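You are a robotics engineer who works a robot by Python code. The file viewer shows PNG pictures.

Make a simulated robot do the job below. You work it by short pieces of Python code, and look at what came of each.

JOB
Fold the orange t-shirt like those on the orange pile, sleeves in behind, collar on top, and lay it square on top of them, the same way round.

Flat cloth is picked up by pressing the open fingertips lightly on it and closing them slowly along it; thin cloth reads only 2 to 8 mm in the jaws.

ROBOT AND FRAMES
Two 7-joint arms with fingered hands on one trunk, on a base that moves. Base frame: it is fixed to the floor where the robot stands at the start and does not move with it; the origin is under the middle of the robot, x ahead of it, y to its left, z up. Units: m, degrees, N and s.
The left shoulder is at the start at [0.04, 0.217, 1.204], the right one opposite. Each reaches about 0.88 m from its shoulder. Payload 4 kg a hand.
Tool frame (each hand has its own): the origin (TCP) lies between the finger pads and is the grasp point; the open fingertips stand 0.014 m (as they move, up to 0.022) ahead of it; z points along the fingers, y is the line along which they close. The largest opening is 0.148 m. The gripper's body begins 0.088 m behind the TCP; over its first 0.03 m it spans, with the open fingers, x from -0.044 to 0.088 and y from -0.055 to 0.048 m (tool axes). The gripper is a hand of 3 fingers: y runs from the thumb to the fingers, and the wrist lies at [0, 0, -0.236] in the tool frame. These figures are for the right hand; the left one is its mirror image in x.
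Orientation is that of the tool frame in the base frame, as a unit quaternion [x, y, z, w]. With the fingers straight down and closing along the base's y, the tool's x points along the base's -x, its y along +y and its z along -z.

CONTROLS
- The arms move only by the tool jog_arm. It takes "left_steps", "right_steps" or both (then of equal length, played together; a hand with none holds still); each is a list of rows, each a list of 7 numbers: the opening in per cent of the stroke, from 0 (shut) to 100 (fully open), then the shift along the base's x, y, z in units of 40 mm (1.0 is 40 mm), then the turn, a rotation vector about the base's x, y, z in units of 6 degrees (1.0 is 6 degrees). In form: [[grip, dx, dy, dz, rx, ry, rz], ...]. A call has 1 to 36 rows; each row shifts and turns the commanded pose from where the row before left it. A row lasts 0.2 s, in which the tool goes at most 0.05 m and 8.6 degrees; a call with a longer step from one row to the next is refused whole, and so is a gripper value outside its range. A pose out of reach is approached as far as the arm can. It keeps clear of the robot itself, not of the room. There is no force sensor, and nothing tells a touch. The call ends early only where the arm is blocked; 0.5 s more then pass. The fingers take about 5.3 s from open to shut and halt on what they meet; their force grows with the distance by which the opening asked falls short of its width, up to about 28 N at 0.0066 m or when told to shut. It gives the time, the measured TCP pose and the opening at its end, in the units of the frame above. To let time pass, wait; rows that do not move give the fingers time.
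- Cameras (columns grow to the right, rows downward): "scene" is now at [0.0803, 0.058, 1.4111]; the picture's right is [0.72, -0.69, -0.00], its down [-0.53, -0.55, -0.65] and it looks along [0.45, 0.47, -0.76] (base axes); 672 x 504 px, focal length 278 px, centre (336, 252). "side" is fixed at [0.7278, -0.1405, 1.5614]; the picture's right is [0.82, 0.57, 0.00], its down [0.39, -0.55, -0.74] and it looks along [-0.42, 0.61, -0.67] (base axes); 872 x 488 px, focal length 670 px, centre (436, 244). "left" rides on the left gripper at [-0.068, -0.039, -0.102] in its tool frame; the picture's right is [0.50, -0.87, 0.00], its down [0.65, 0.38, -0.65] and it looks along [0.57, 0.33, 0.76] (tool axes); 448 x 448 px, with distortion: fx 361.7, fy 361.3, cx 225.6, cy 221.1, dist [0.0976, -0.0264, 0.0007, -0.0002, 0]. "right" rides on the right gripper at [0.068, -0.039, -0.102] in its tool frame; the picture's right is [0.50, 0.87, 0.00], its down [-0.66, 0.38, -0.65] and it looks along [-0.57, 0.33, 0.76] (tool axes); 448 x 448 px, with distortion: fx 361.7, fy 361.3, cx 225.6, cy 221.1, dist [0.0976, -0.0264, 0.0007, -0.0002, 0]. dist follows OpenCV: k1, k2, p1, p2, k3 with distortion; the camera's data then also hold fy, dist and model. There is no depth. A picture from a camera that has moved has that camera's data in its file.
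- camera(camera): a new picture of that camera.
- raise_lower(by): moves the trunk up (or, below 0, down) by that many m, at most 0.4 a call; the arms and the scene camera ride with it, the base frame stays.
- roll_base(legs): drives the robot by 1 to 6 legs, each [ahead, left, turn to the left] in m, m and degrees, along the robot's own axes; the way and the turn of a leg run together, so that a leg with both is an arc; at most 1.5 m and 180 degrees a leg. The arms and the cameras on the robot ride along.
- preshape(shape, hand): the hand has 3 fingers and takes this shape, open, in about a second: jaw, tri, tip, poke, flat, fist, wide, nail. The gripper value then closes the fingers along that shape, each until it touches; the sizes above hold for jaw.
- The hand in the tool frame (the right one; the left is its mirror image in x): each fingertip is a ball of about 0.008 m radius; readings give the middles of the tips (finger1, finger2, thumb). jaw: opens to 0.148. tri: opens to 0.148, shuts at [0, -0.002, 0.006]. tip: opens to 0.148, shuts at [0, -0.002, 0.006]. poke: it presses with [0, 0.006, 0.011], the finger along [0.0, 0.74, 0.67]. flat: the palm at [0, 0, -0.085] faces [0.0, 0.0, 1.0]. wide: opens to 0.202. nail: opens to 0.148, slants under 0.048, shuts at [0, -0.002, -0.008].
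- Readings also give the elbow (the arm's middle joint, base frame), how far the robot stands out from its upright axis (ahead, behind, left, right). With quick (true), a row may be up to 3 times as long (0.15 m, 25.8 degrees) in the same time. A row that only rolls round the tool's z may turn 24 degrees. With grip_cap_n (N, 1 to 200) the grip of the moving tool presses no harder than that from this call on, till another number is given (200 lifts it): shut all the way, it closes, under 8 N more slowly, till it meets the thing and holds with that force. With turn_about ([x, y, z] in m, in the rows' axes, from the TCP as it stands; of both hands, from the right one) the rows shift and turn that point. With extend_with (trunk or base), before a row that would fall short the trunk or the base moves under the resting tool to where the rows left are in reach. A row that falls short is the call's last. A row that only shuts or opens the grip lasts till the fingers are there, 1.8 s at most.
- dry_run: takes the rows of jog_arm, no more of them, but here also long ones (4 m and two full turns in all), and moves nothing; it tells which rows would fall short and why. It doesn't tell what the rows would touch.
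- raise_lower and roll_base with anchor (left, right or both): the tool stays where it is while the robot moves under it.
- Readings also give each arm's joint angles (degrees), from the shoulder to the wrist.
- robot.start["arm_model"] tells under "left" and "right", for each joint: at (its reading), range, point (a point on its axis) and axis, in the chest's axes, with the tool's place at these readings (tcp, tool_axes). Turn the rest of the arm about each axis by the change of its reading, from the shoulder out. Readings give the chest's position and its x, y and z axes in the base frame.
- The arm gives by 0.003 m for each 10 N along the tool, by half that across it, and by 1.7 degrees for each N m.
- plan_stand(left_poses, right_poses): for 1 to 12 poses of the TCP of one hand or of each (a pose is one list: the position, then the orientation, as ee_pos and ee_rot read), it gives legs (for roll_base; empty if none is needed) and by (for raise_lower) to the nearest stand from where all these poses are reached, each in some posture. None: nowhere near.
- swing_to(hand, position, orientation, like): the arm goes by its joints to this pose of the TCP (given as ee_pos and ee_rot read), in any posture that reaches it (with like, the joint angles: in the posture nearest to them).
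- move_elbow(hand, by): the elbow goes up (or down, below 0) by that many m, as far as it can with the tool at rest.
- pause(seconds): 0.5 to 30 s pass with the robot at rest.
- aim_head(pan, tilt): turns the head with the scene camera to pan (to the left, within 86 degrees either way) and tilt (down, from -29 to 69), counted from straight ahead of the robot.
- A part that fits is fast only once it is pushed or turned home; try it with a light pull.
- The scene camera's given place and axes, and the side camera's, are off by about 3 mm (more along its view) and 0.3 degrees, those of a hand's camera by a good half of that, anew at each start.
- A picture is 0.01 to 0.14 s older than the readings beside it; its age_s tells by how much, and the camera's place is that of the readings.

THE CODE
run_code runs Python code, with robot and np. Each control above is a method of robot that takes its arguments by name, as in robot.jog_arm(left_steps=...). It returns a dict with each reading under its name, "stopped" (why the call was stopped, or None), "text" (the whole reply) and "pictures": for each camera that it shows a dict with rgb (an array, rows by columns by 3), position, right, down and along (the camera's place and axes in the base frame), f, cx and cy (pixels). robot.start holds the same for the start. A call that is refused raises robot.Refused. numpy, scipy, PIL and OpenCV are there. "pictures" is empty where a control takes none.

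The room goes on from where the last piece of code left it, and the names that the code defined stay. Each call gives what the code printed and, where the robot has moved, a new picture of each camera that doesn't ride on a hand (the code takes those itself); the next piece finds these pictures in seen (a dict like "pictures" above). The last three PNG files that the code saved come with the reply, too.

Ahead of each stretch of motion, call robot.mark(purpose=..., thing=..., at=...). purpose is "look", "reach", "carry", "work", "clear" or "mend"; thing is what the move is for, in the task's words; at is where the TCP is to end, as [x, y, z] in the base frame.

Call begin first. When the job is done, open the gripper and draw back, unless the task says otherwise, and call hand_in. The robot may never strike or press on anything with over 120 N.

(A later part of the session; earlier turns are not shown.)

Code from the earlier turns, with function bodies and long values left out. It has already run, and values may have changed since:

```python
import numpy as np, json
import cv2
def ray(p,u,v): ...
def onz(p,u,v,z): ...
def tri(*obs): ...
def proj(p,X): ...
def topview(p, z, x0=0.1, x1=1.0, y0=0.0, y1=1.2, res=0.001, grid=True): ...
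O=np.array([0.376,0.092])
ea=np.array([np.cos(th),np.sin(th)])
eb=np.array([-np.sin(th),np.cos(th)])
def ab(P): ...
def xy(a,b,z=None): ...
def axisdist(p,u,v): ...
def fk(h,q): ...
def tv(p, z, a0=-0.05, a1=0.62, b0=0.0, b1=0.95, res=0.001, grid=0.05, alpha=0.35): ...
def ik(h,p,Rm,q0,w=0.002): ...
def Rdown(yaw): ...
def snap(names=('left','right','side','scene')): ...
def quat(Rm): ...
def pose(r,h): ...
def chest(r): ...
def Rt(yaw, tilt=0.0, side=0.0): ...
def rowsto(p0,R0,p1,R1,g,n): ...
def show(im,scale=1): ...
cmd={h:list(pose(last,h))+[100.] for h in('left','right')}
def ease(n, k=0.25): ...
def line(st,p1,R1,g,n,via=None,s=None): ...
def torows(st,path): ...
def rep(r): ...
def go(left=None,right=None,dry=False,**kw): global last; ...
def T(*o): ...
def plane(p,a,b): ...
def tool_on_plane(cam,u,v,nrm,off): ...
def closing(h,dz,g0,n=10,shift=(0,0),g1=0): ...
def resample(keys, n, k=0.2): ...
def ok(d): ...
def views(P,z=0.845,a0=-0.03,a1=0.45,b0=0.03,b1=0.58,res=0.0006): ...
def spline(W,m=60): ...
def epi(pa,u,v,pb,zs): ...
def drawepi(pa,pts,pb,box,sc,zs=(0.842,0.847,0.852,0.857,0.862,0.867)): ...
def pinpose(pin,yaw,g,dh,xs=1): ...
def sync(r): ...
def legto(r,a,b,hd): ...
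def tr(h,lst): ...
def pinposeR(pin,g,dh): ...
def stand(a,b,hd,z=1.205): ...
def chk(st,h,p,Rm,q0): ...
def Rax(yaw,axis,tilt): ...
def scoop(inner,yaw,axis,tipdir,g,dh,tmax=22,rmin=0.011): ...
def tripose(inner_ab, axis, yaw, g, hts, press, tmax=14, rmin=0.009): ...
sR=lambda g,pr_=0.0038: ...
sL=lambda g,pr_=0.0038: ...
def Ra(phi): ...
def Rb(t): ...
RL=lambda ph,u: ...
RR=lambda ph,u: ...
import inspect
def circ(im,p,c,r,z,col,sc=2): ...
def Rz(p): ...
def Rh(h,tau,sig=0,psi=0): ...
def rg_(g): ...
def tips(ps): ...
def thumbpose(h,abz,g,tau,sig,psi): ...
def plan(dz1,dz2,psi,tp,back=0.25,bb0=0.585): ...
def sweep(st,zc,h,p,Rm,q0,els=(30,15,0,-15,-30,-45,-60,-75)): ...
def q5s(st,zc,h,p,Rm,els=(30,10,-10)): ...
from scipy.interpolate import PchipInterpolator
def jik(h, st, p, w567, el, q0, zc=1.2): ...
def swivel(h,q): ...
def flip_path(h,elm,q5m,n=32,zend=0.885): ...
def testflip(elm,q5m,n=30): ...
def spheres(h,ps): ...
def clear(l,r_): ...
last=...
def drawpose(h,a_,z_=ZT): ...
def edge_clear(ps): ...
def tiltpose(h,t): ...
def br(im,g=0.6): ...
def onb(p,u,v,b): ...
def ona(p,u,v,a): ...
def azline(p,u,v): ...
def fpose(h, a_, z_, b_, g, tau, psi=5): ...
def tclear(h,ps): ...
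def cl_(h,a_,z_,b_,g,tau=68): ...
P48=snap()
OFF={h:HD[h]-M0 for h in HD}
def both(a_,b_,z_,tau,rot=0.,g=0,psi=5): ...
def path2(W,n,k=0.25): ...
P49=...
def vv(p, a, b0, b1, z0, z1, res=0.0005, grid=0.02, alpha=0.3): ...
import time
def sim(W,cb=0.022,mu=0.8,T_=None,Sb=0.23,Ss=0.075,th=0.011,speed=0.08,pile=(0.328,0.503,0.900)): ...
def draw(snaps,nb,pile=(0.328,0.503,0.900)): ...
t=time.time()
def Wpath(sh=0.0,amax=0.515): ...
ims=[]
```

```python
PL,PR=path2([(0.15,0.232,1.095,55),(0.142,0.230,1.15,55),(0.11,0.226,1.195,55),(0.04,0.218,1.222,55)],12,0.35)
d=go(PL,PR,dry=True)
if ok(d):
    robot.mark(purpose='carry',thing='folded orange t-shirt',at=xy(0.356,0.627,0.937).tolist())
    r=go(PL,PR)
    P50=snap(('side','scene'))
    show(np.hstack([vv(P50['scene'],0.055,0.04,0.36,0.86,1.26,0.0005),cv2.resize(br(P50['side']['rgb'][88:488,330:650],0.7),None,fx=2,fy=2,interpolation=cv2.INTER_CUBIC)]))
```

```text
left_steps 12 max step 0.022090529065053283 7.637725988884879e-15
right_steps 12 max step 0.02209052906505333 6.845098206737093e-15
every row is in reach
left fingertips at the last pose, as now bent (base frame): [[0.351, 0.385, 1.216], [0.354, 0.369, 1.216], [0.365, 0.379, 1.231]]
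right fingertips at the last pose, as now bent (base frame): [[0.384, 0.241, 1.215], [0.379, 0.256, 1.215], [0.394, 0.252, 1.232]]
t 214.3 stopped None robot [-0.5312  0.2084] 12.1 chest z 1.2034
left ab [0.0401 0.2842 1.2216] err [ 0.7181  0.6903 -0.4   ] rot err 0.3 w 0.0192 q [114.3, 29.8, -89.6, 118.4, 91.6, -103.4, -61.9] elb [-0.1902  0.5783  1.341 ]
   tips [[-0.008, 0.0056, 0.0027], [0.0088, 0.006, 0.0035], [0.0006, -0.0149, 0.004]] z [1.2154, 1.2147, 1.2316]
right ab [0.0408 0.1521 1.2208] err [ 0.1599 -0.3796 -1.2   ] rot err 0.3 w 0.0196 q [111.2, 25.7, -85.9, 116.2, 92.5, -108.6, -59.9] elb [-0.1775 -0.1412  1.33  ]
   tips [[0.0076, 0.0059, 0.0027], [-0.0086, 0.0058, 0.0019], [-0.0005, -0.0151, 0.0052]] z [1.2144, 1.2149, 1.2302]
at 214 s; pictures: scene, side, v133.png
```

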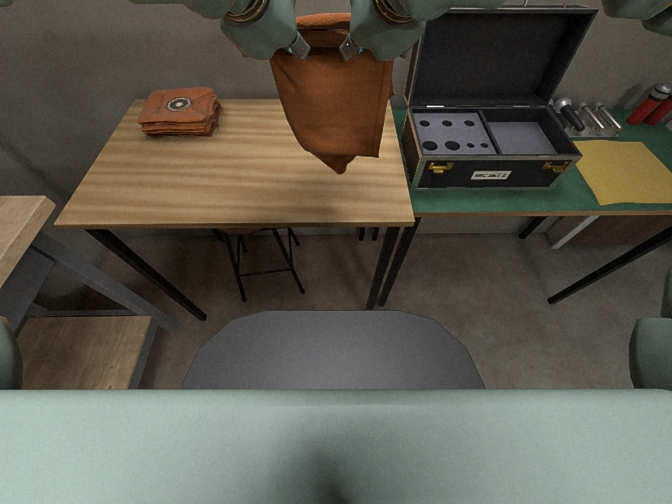

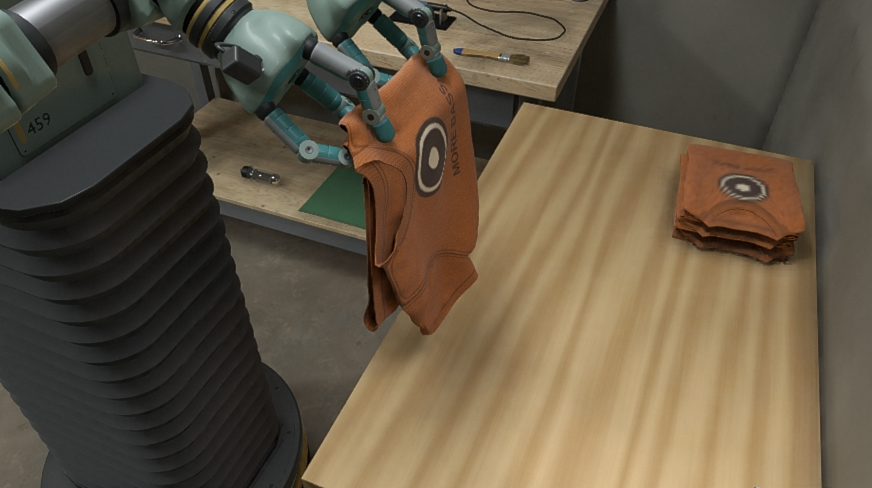

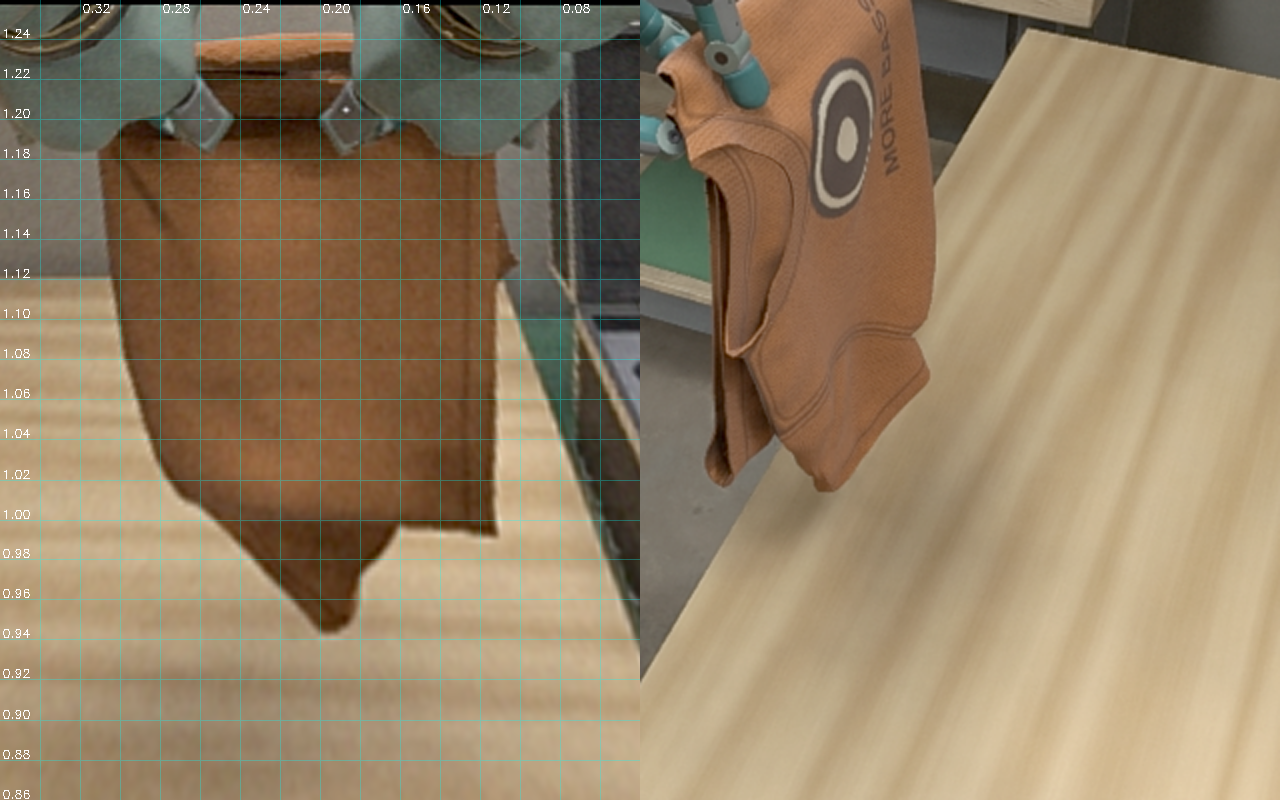

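```python
print('sleeve tip',T((P50['side'],426,335),(P50['scene'],340.5,173.5)))
print('hem corner',T((P50['side'],372,331),(P50['scene'],379,157)))
print('neck pt',T((P50['side'],379,267),(P50['scene'],394,92)))
leg=legto(last,-0.284,0.58,8);print(leg)
robot.mark(purpose='carry',thing='folded orange t-shirt',at=xy(0.356,0.627,0.937).tolist())
r=robot.roll_base(legs=[leg]);last=r;sync(r);rep(r)
P51=snap();show(br(np.hstack([P51['left']['rgb'],P51['right']['rgb']]),0.7),2)
show(br(P51['side']['rgb'][0:300,500:872],0.8),4);show(br(P51['scene']['rgb'][0:260,200:480],0.7),4)
```

```text
sleeve tip (array([0.0779, 0.1905, 0.9236]), [0.0041, 0.0041])
hem corner (array([0.0467, 0.1116, 1.0001]), [0.0015, 0.0015])
neck pt (array([0.0716, 0.0969, 1.1221]), [0.0035, 0.0035])
[0.27186184534603314, 0.3544338933741508, 8.299999999999999]
t 217.7 stopped None robot [-0.2792  0.5812] 20.4 chest z 1.2034
left ab [0.2765 0.7404 1.2211] err [0. 0. 0.] rot err 0.0 w 0.0192 q [114.4, 29.9, -89.5, 118.3, 91.7, -103.4, -62.0] elb [0.0043 0.9973 1.341 ]
   tips [[-0.008, 0.0056, 0.0027], [0.0088, 0.006, 0.0035], [0.0006, -0.0149, 0.004]] z [1.215, 1.2142, 1.231]
right ab [0.2967 0.6093 1.2201] err [0. 0. 0.] rot err 0.0 w 0.0196 q [111.2, 25.6, -85.8, 116.1, 92.6, -108.5, -59.9] elb [0.1214 0.2866 1.33  ]
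   tips [[0.0076, 0.0059, 0.0027], [-0.0086, 0.0058, 0.0019], [-0.0005, -0.0151, 0.0052]] z [1.2137, 1.2142, 1.2295]
at 218 s; pictures: scene, side, v134.png, v135.png, v136.png
```

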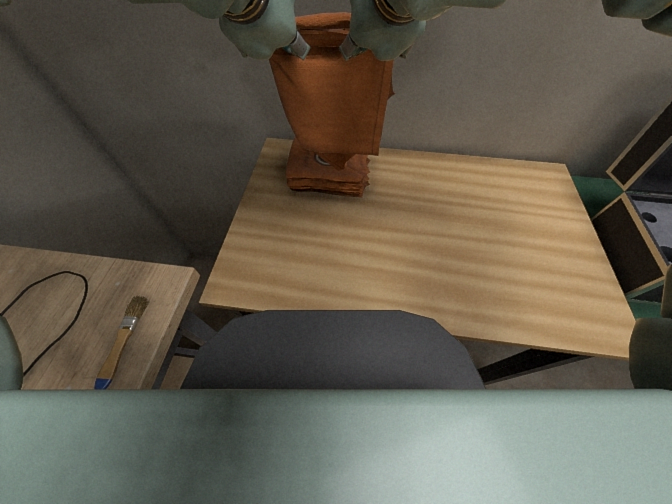

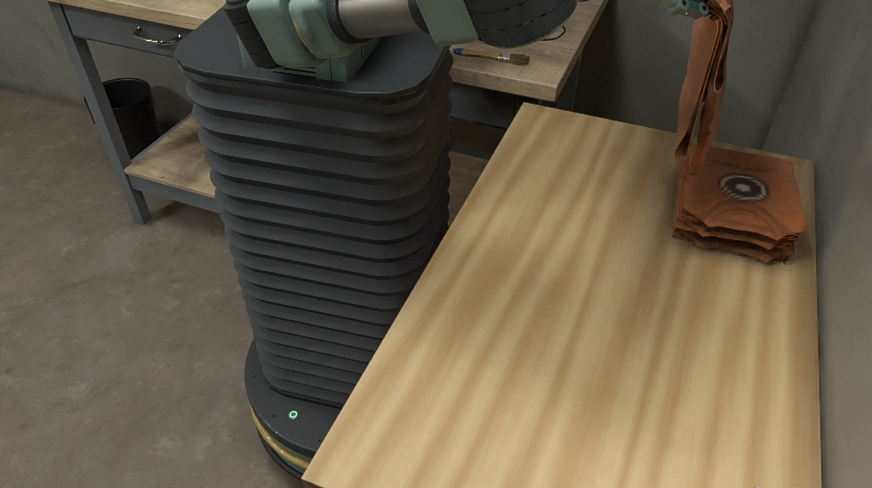

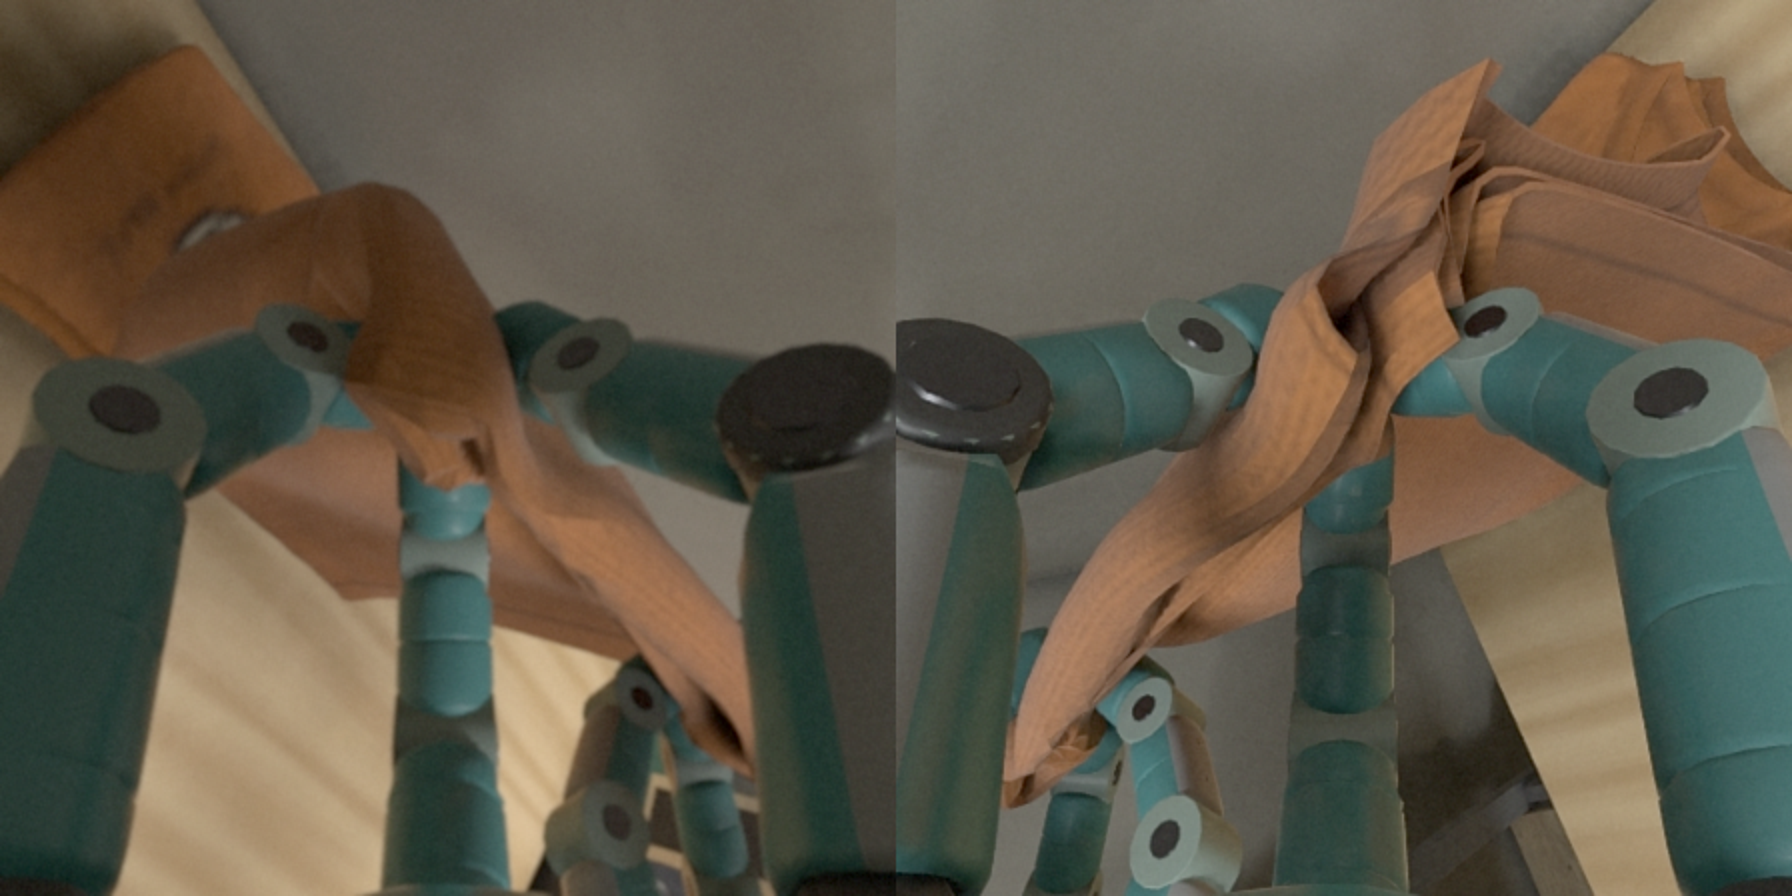

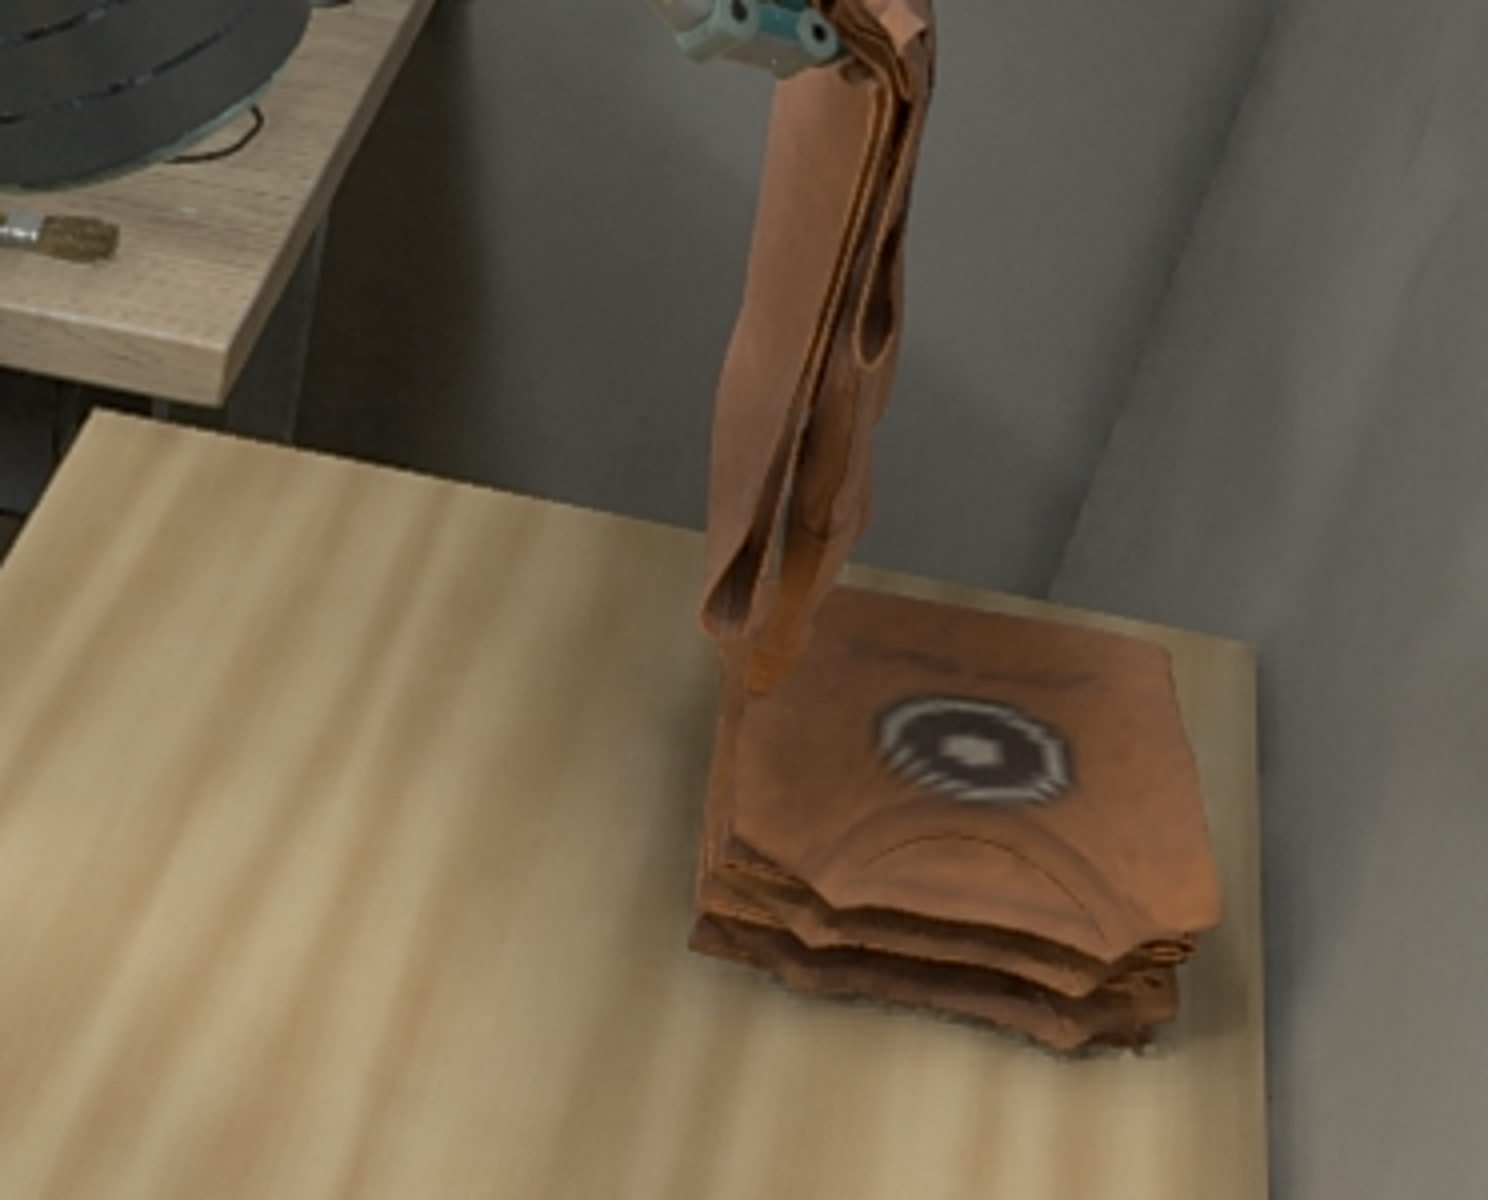

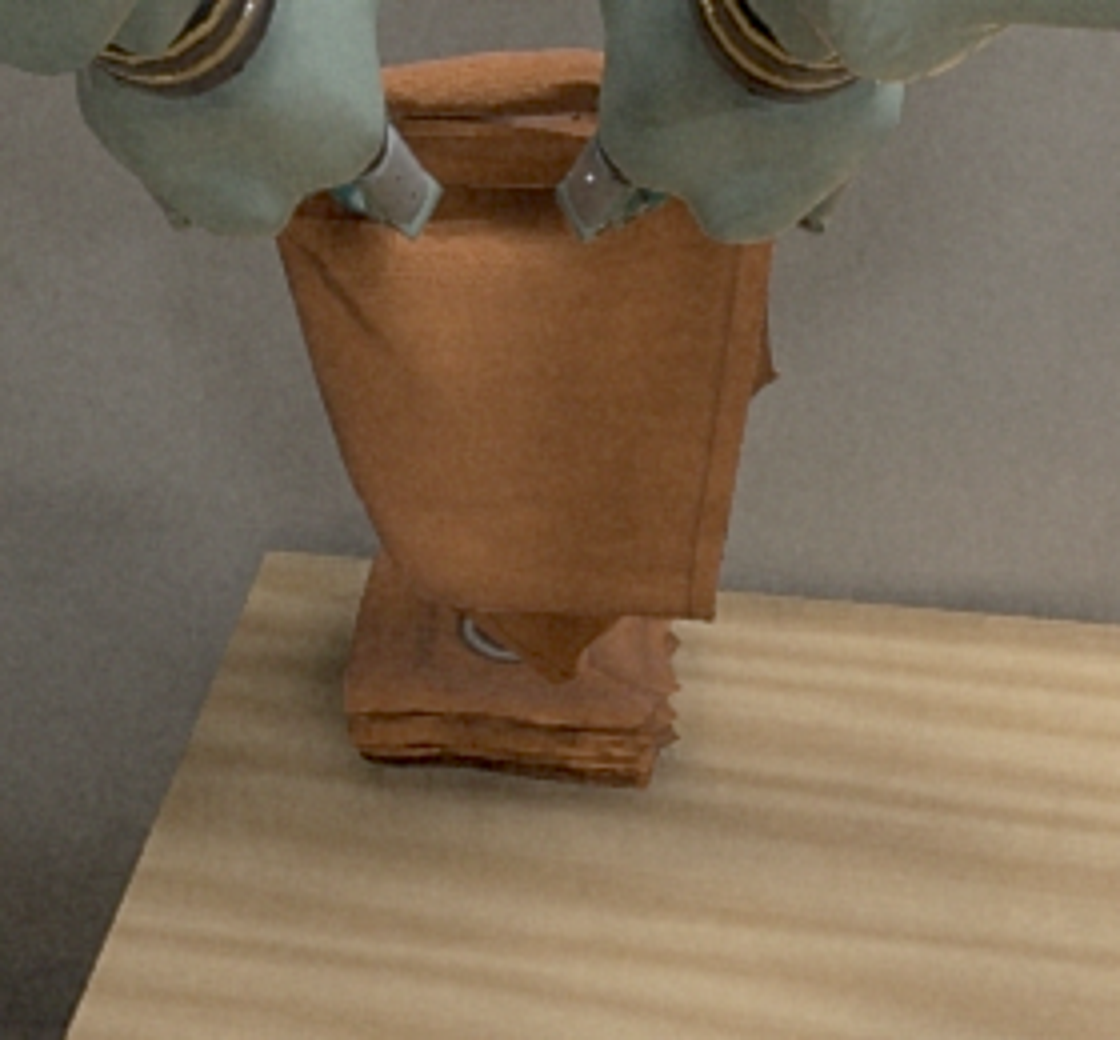

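```python
sd=lambda u,v:(P51['side'],500+u/4,v/4);sc=lambda u,v:(P51['scene'],200+u/4,v/4)
print('far fold corner',T(sd(1168,648),(P51['left'],190/2,46/2)))
print('far shoulder',T(sd(1217,922),(P51['right'],(1618-896)/2,52/2)))
print('far neck',T(sd(1113,961),(P51['right'],(1683-896)/2,62/2)),T(sd(1113,961),sc(681,638)))
print('near neck',T(sd(831,908),sc(681,688)))
print('near shoulder',T(sd(735,835),sc(637,727)))
print('near fold corner',T((P48['side'],650+312/8,125+160/8),sc(346,705)))
print('sleeve tip',T(sd(760,692),sc(562,682)),'hem corner',T(sd(730,640),sc(713,618)))
show(np.hstack([tv(P51['left'],0.898,0.28,0.56,0.53,0.85,res=0.0005,grid=0.02),tv(P51['right'],0.898,0.28,0.56,0.53,0.85,res=0.0005,grid=0.02),tv(P51['scene'],0.898,0.28,0.56,0.53,0.85,res=0.0005,grid=0.02)]))
```

```text
far fold corner (array([0.4933, 0.8007, 0.8939]), [0.0002, 0.0002])
far shoulder (array([0.5111, 0.6068, 0.9004]), [0.0009, 0.0009])
far neck (array([0.4819, 0.5859, 0.8891]), [0.002, 0.002]) (array([0.4749, 0.5916, 0.8699]), [0.0134, 0.0134])
near neck (array([0.3815, 0.5815, 0.8873]), [0.0031, 0.0031])
near shoulder (array([0.3405, 0.6072, 0.8902]), [0.0019, 0.0019])
near fold corner (array([0.3265, 0.7919, 0.8945]), [0.0044, 0.0044])
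sleeve tip (array([0.3352, 0.6553, 0.9259]), [0.0018, 0.0018]) hem corner (array([0.3159, 0.5719, 0.9993]), [0.0008, 0.0008])
at 218 s; pictures: v137.png
```

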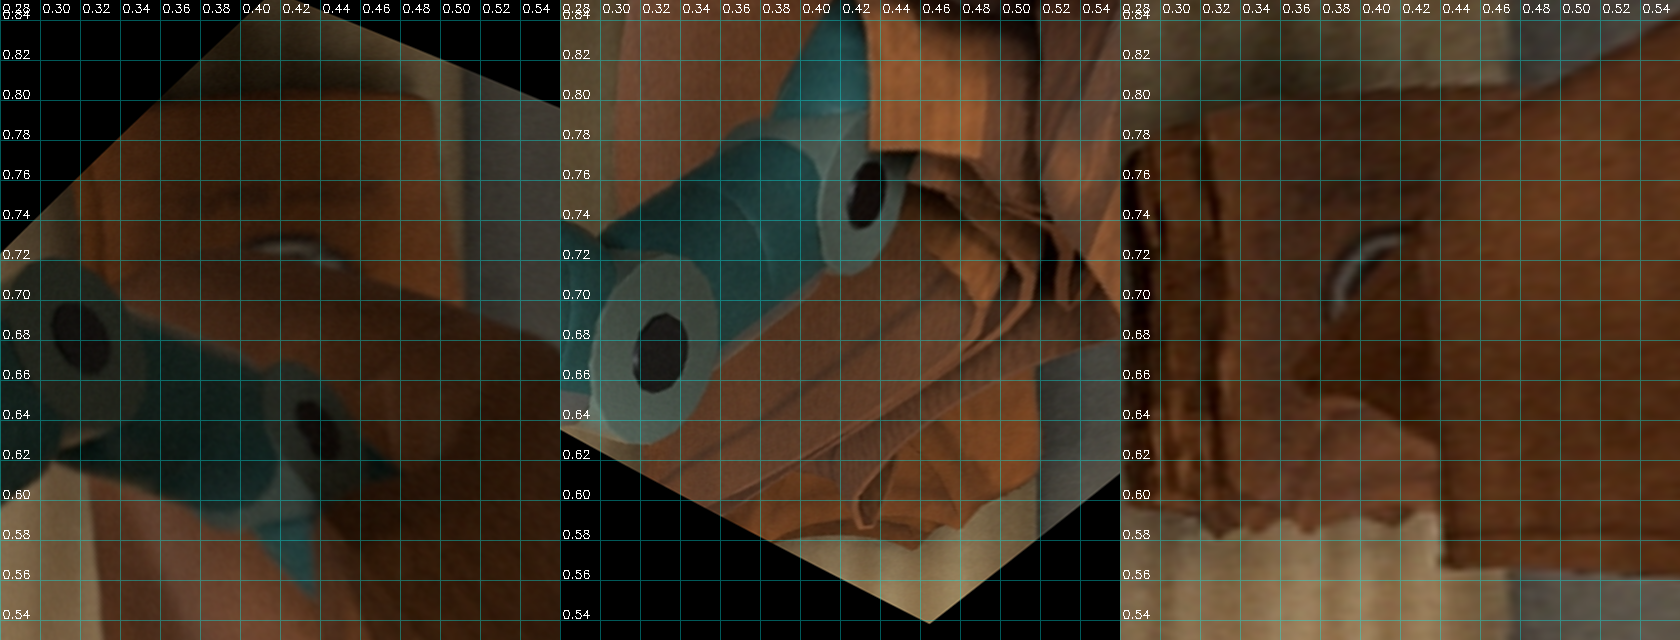

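```python
src=inspect.getsource(sim).replace('def sim(W,','def sim2(W,ms=0.3,').replace('1.0,0.3)','1.0,ms)');exec(src)
PILE=(0.330,0.505,0.894)
W1=[(0.287,1.221,55),(0.312,1.190,55),(0.36,1.172,55),(0.405,1.146,55),(0.44,1.120,57),(0.485,1.098,61),(0.522,1.076,65)]
W2=[(0.522,1.076,65),(0.513,1.048,65),(0.470,1.017,66),(0.415,0.984,67),(0.372,0.951,68),(0.352,0.932,68)]
ims=[]
for ms,cb,mu in ((0.3,0.022,0.8),(0.08,0.022,0.8),(0.15,0.028,0.5)):
    sn,nb=sim2(W1+W2[1:],ms=ms,cb=cb,mu=mu,Sb=0.225,Ss=0.075,speed=0.09,pile=PILE);ims.append(draw(sn,nb,PILE));X=sn[-1];print(ms,cb,mu,'far edge %.4f'%(X[:,0].max()+0.0055),'seam',X[nb].round(4),'tip',X[-1].round(4),'max a %.3f'%max(s[:,0].max() for s in sn))
show(np.hstack(ims))
RHO=5.3
bl=lambda a_: 0.706+(a_-0.417)*np.tan(np.radians(4.5))
HDn={h:ab(cmd[h][0]) for h in cmd};Mn=(HDn['left']+HDn['right'])/2;dn=HDn['left']-HDn['right'];rot0=np.degrees(np.arctan2(-dn[0],dn[1]))-np.degrees(np.arctan2(-OFF['left'][0],OFF['left'][1]));print(Mn,rot0,np.linalg.norm(dn))
WA=[(Mn[0],Mn[1],Mn[2],55,rot0),(0.300,0.692,1.207,55,6.3)]+[(a_,bl(a_)-(0.001 if a_<0.33 else 0),z_,t_,RHO) for a_,z_,t_ in W1[1:]]
WA[2]=(0.314,bl(0.314)-0.001,1.190,55,RHO+0.2)
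PL,PR=path2(WA,22,0.25)
print(np.linalg.norm(PL[0][0]-cmd['left'][0]),np.linalg.norm(PR[0][0]-cmd['right'][0]))
WB=[(a_,bl(a_),z_,t_,RHO) for a_,z_,t_ in W2];QL,QR=path2(WB,14,0.25)
d=go(PL+QL,PR+QR,dry=True)
```

```text
0.3 0.022 0.8 far edge 0.4987 seam [0.4319 0.8994] tip [0.3569 0.8967] max a 0.530
0.08 0.022 0.8 far edge 0.5024 seam [0.4402 0.8994] tip [0.3652 0.8967] max a 0.532
0.15 0.028 0.5 far edge 0.5040 seam [0.4454 0.8994] tip [0.3705 0.8967] max a 0.537
[0.2866 0.6748 1.2206] 8.159213633033772 0.13261798520562737
0.004166988234954806 0.004455760795764108
left_steps 36 max step 0.021358995053498447 1.3872268790399414
right_steps 36 max step 0.021358995053498447 1.3872268790399438
every row is in reach
left fingertips at the last pose, as now bent (base frame): [[0.545, 0.92, 0.926], [0.55, 0.903, 0.926], [0.556, 0.914, 0.944]]
right fingertips at the last pose, as now bent (base frame): [[0.592, 0.781, 0.926], [0.585, 0.796, 0.926], [0.597, 0.792, 0.945]]
at 219 s; pictures: scene, side, v138.png
```

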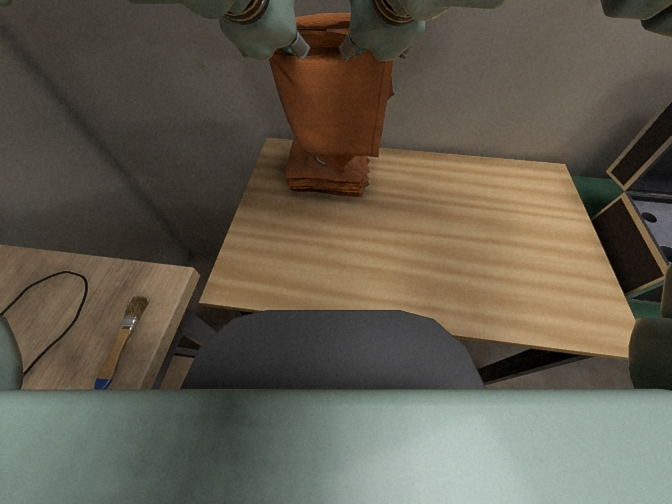

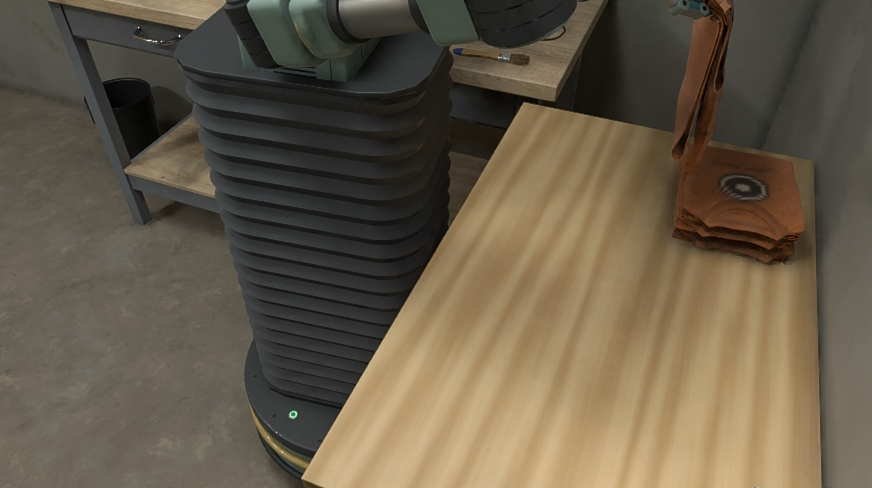

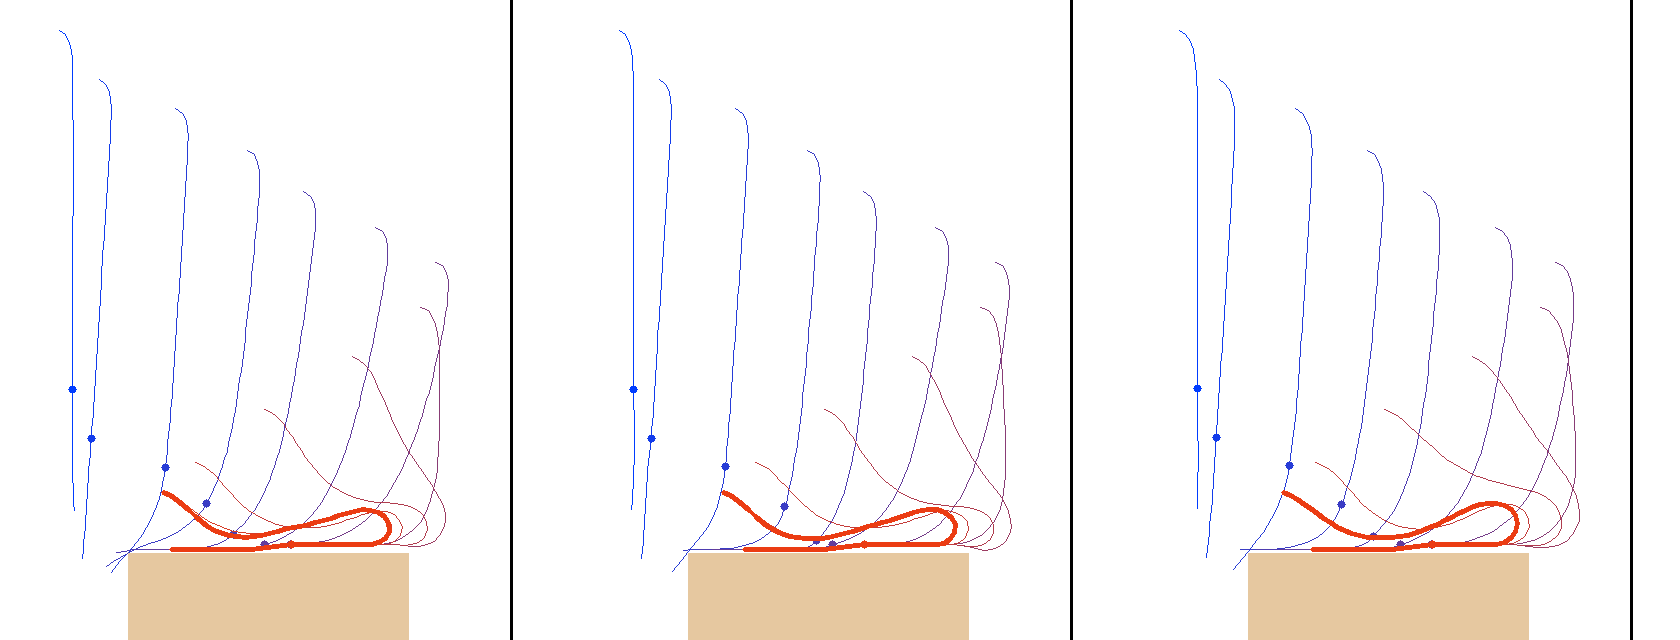

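```python
print([round(float(ab(p[0])[0]),3) for p in PR])
robot.mark(purpose='carry',thing='folded orange t-shirt',at=QR[-1][0].tolist())
r=go(PL[:15],PR[:15])
P52=snap();show(br(np.hstack([P52['left']['rgb'],P52['right']['rgb']]),0.7),2)
show(br(P52['side']['rgb'][20:290,620:872],0.75),5);show(br(P52['scene']['rgb'][40:230,240:430],0.65),6)
```

```text
[0.298, 0.301, 0.305, 0.311, 0.321, 0.334, 0.349, 0.365, 0.379, 0.393, 0.406, 0.419, 0.432, 0.445, 0.458, 0.473, 0.487, 0.501, 0.512, 0.52, 0.525, 0.529]
t 222.4 stopped None robot [-0.2792  0.5812] 20.4 chest z 1.2035
left ab [0.4443 0.7731 1.1145] err [-0.7835 -0.7998  0.8105] rot err 0.3 w 0.0192 q [92.4, 25.2, -86.7, 86.7, 61.6, -73.8, -94.4] elb [0.0486 0.9753 1.22  ]
   tips [[-0.008, 0.0056, 0.0027], [0.0088, 0.006, 0.0035], [0.0006, -0.0149, 0.004]] z [1.1083, 1.1075, 1.125]
right ab [0.4573 0.6428 1.1138] err [-1.1691 -0.7437  0.1105] rot err 0.2 w 0.0196 q [92.9, 16.7, -87.4, 83.4, 62.2, -83.8, -83.3] elb [0.1529 0.3462 1.224 ]
   tips [[0.0076, 0.0059, 0.0027], [-0.0086, 0.0058, 0.0019], [-0.0005, -0.0151, 0.0052]] z [1.1074, 1.1079, 1.1238]
at 223 s; pictures: scene, side, v139.png, v140.png, v141.png
```

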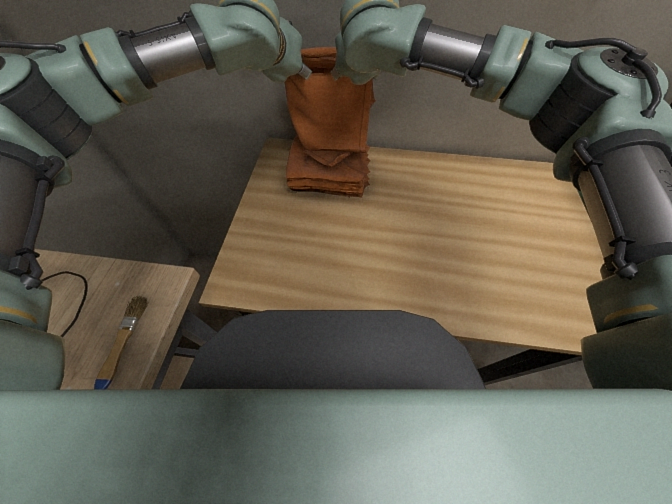

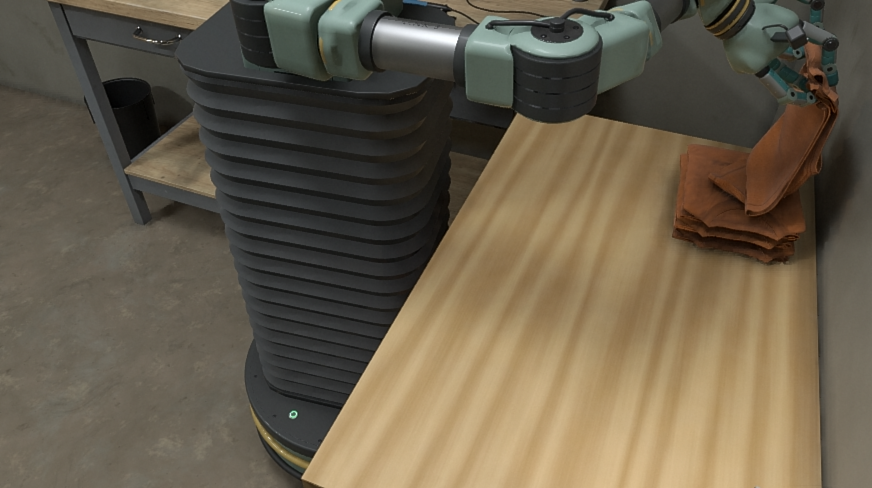

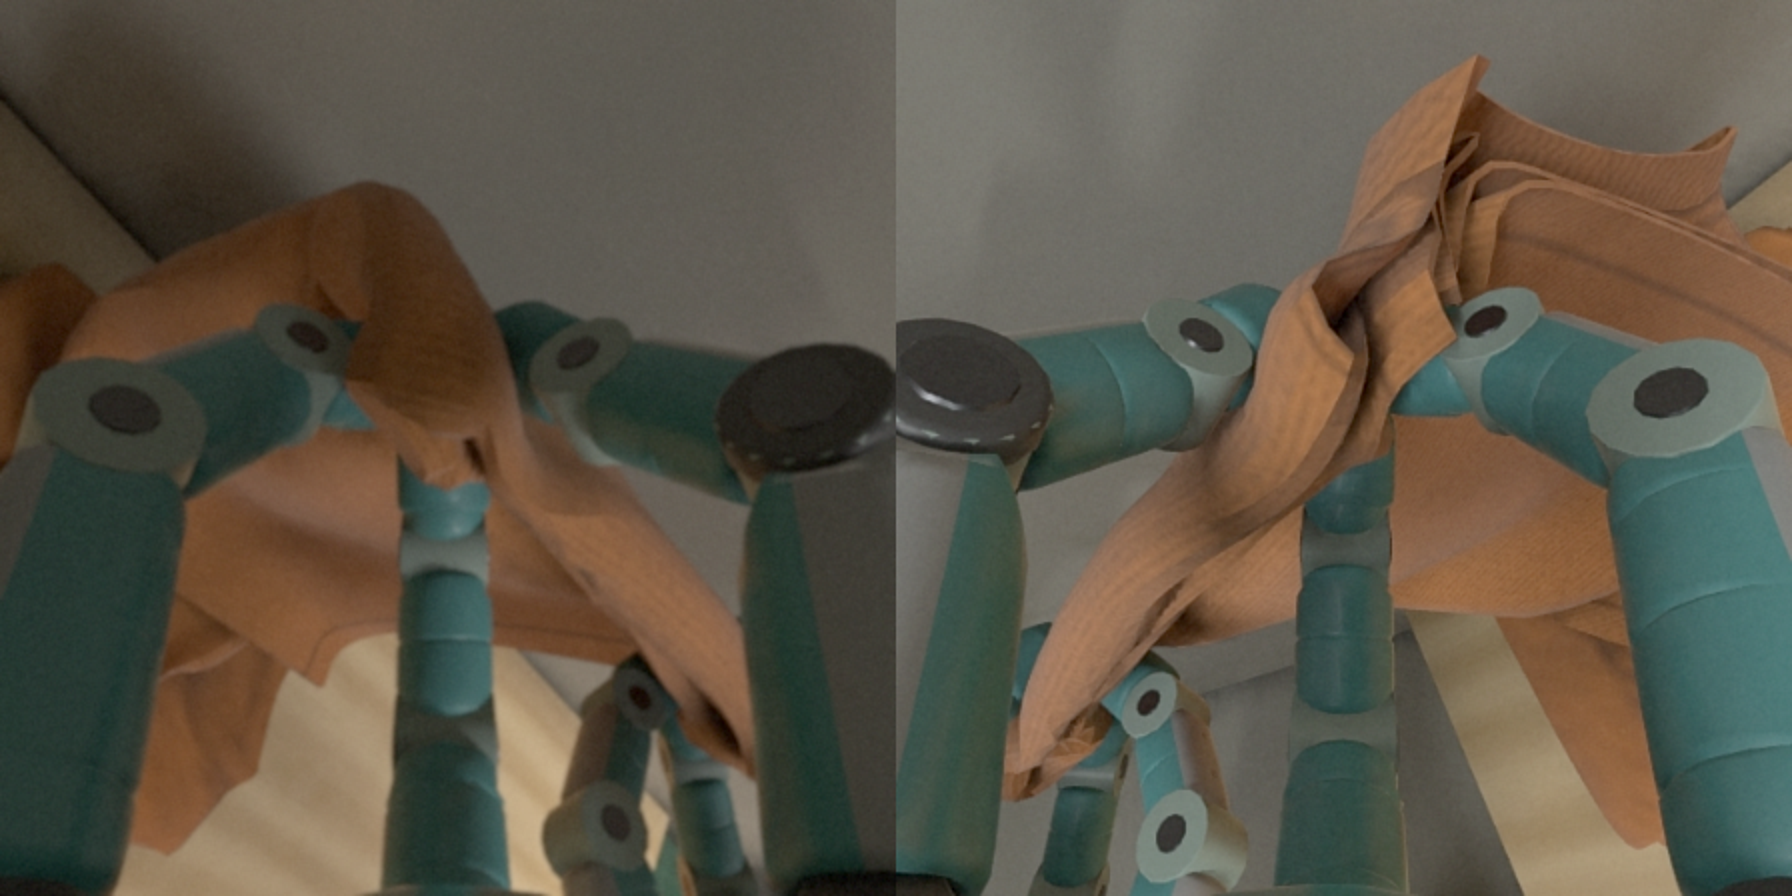

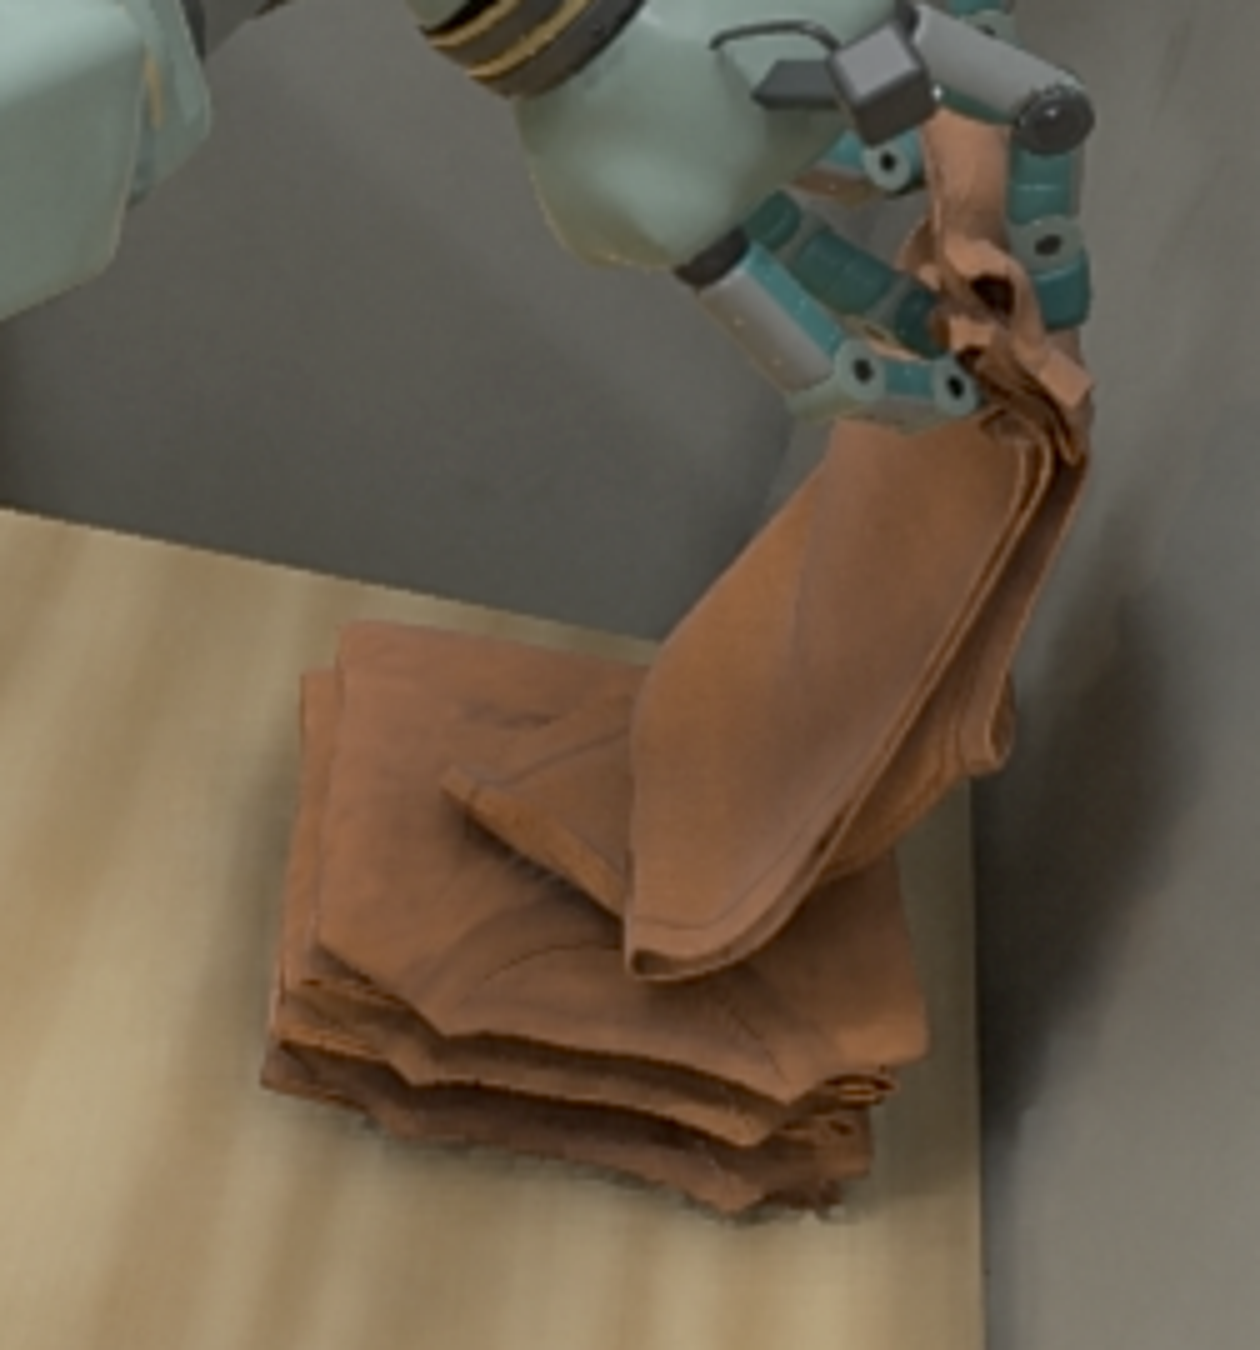

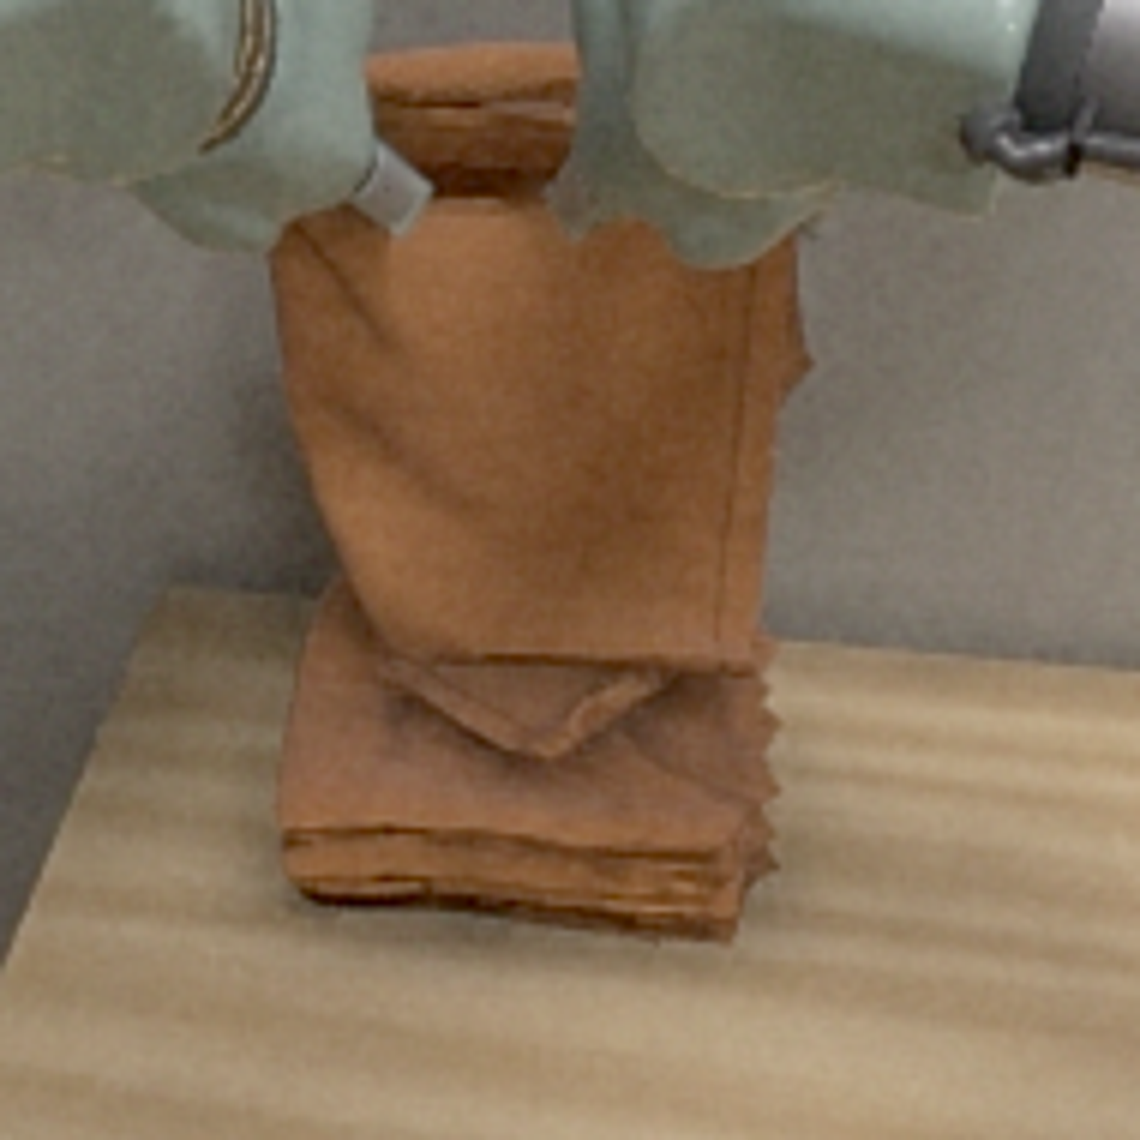

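```python
sd=lambda P,u,v:(P['side'],620+u/5,20+v/5);sc=lambda P,u,v:(P['scene'],240+u/6,40+v/6)
print('hem corner',T(sd(P52,628,962),sc(P52,757,666)),T(sd(P52,628,962),(P52['left'],320/2,686/2)))
print('sleeve tip',T(sd(P52,444,785),sc(P52,548,755)))
print('flap left end',T(sd(P52,634,705),sc(P52,390,655)))
print('far neck pt',T(sd(P52,985,772),sc(P52,813,360)),T(sd(P52,985,772),(P52['right'],(1733-896)/2,128/2)))
sn,nb=sim2(W1[:5]+[(0.4515,1.1137,58)],ms=0.15,cb=0.024,mu=0.6,Sb=0.225,Ss=0.075,speed=0.09,pile=PILE);print(sn[-1][nb],sn[-1][-1])
```

```text
hem corner (array([0.4264, 0.5992, 0.9169]), [0.0026, 0.0026]) (array([0.4265, 0.5958, 0.9171]), [0.0019, 0.0019])
sleeve tip (array([0.3665, 0.6826, 0.909 ]), [0.0027, 0.0027])
flap left end (array([0.4222, 0.7619, 0.9059]), [0.0045, 0.0045])
far neck pt (array([0.4924, 0.5905, 1.0139]), [0.0039, 0.0039]) (array([0.4937, 0.5873, 1.0139]), [0.004, 0.004])
[0.42   0.9006] [0.3457 0.8967]
at 223 s; pictures: none, as the robot has not moved
```

```python
ims=[]
opts={'A':[(0.478,1.088,60),(0.490,1.062,63),(0.478,1.036,65),(0.445,1.008,66),(0.405,0.980,67),(0.370,0.952,68),(0.352,0.934,68)],
      'B':[(0.468,1.090,60),(0.472,1.062,63),(0.458,1.034,65),(0.430,1.006,66),(0.398,0.979,67),(0.368,0.951,68),(0.352,0.934,68)],
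      'C':[(0.485,1.085,60),(0.503,1.056,63),(0.490,1.025,65),(0.45,0.995,66),(0.405,0.968,67),(0.370,0.946,68),(0.352,0.934,68)]}
for k,o in opts.items():
    sn,nb=sim2(W1[:5]+[(0.4515,1.1137,58)]+o,ms=0.2,cb=0.026,mu=0.5,Sb=0.229,Ss=0.075,speed=0.09,pile=PILE);ims.append(draw(sn[5:],nb,PILE));X=sn[-1]
    print(k,'seam',[round(float(s[nb,0]),4) for s in sn[5:]],'far edge %.4f'%(X[:,0].max()+0.0055),'max a %.3f'%max(s[:,0].max() for s in sn))
show(np.hstack(ims))
```

```text
A seam [0.4044, 0.407, 0.4069, 0.4069, 0.4069, 0.4069, 0.4069, 0.4069, 0.4069] far edge 0.4893 max a 0.512
B seam [0.4045, 0.4056, 0.4056, 0.4056, 0.4056, 0.4056, 0.4056, 0.4056, 0.4056] far edge 0.4888 max a 0.507
C seam [0.4044, 0.4078, 0.4078, 0.4078, 0.4078, 0.4078, 0.4078, 0.4078, 0.4078] far edge 0.4896 max a 0.521
at 223 s; pictures: v142.png
```

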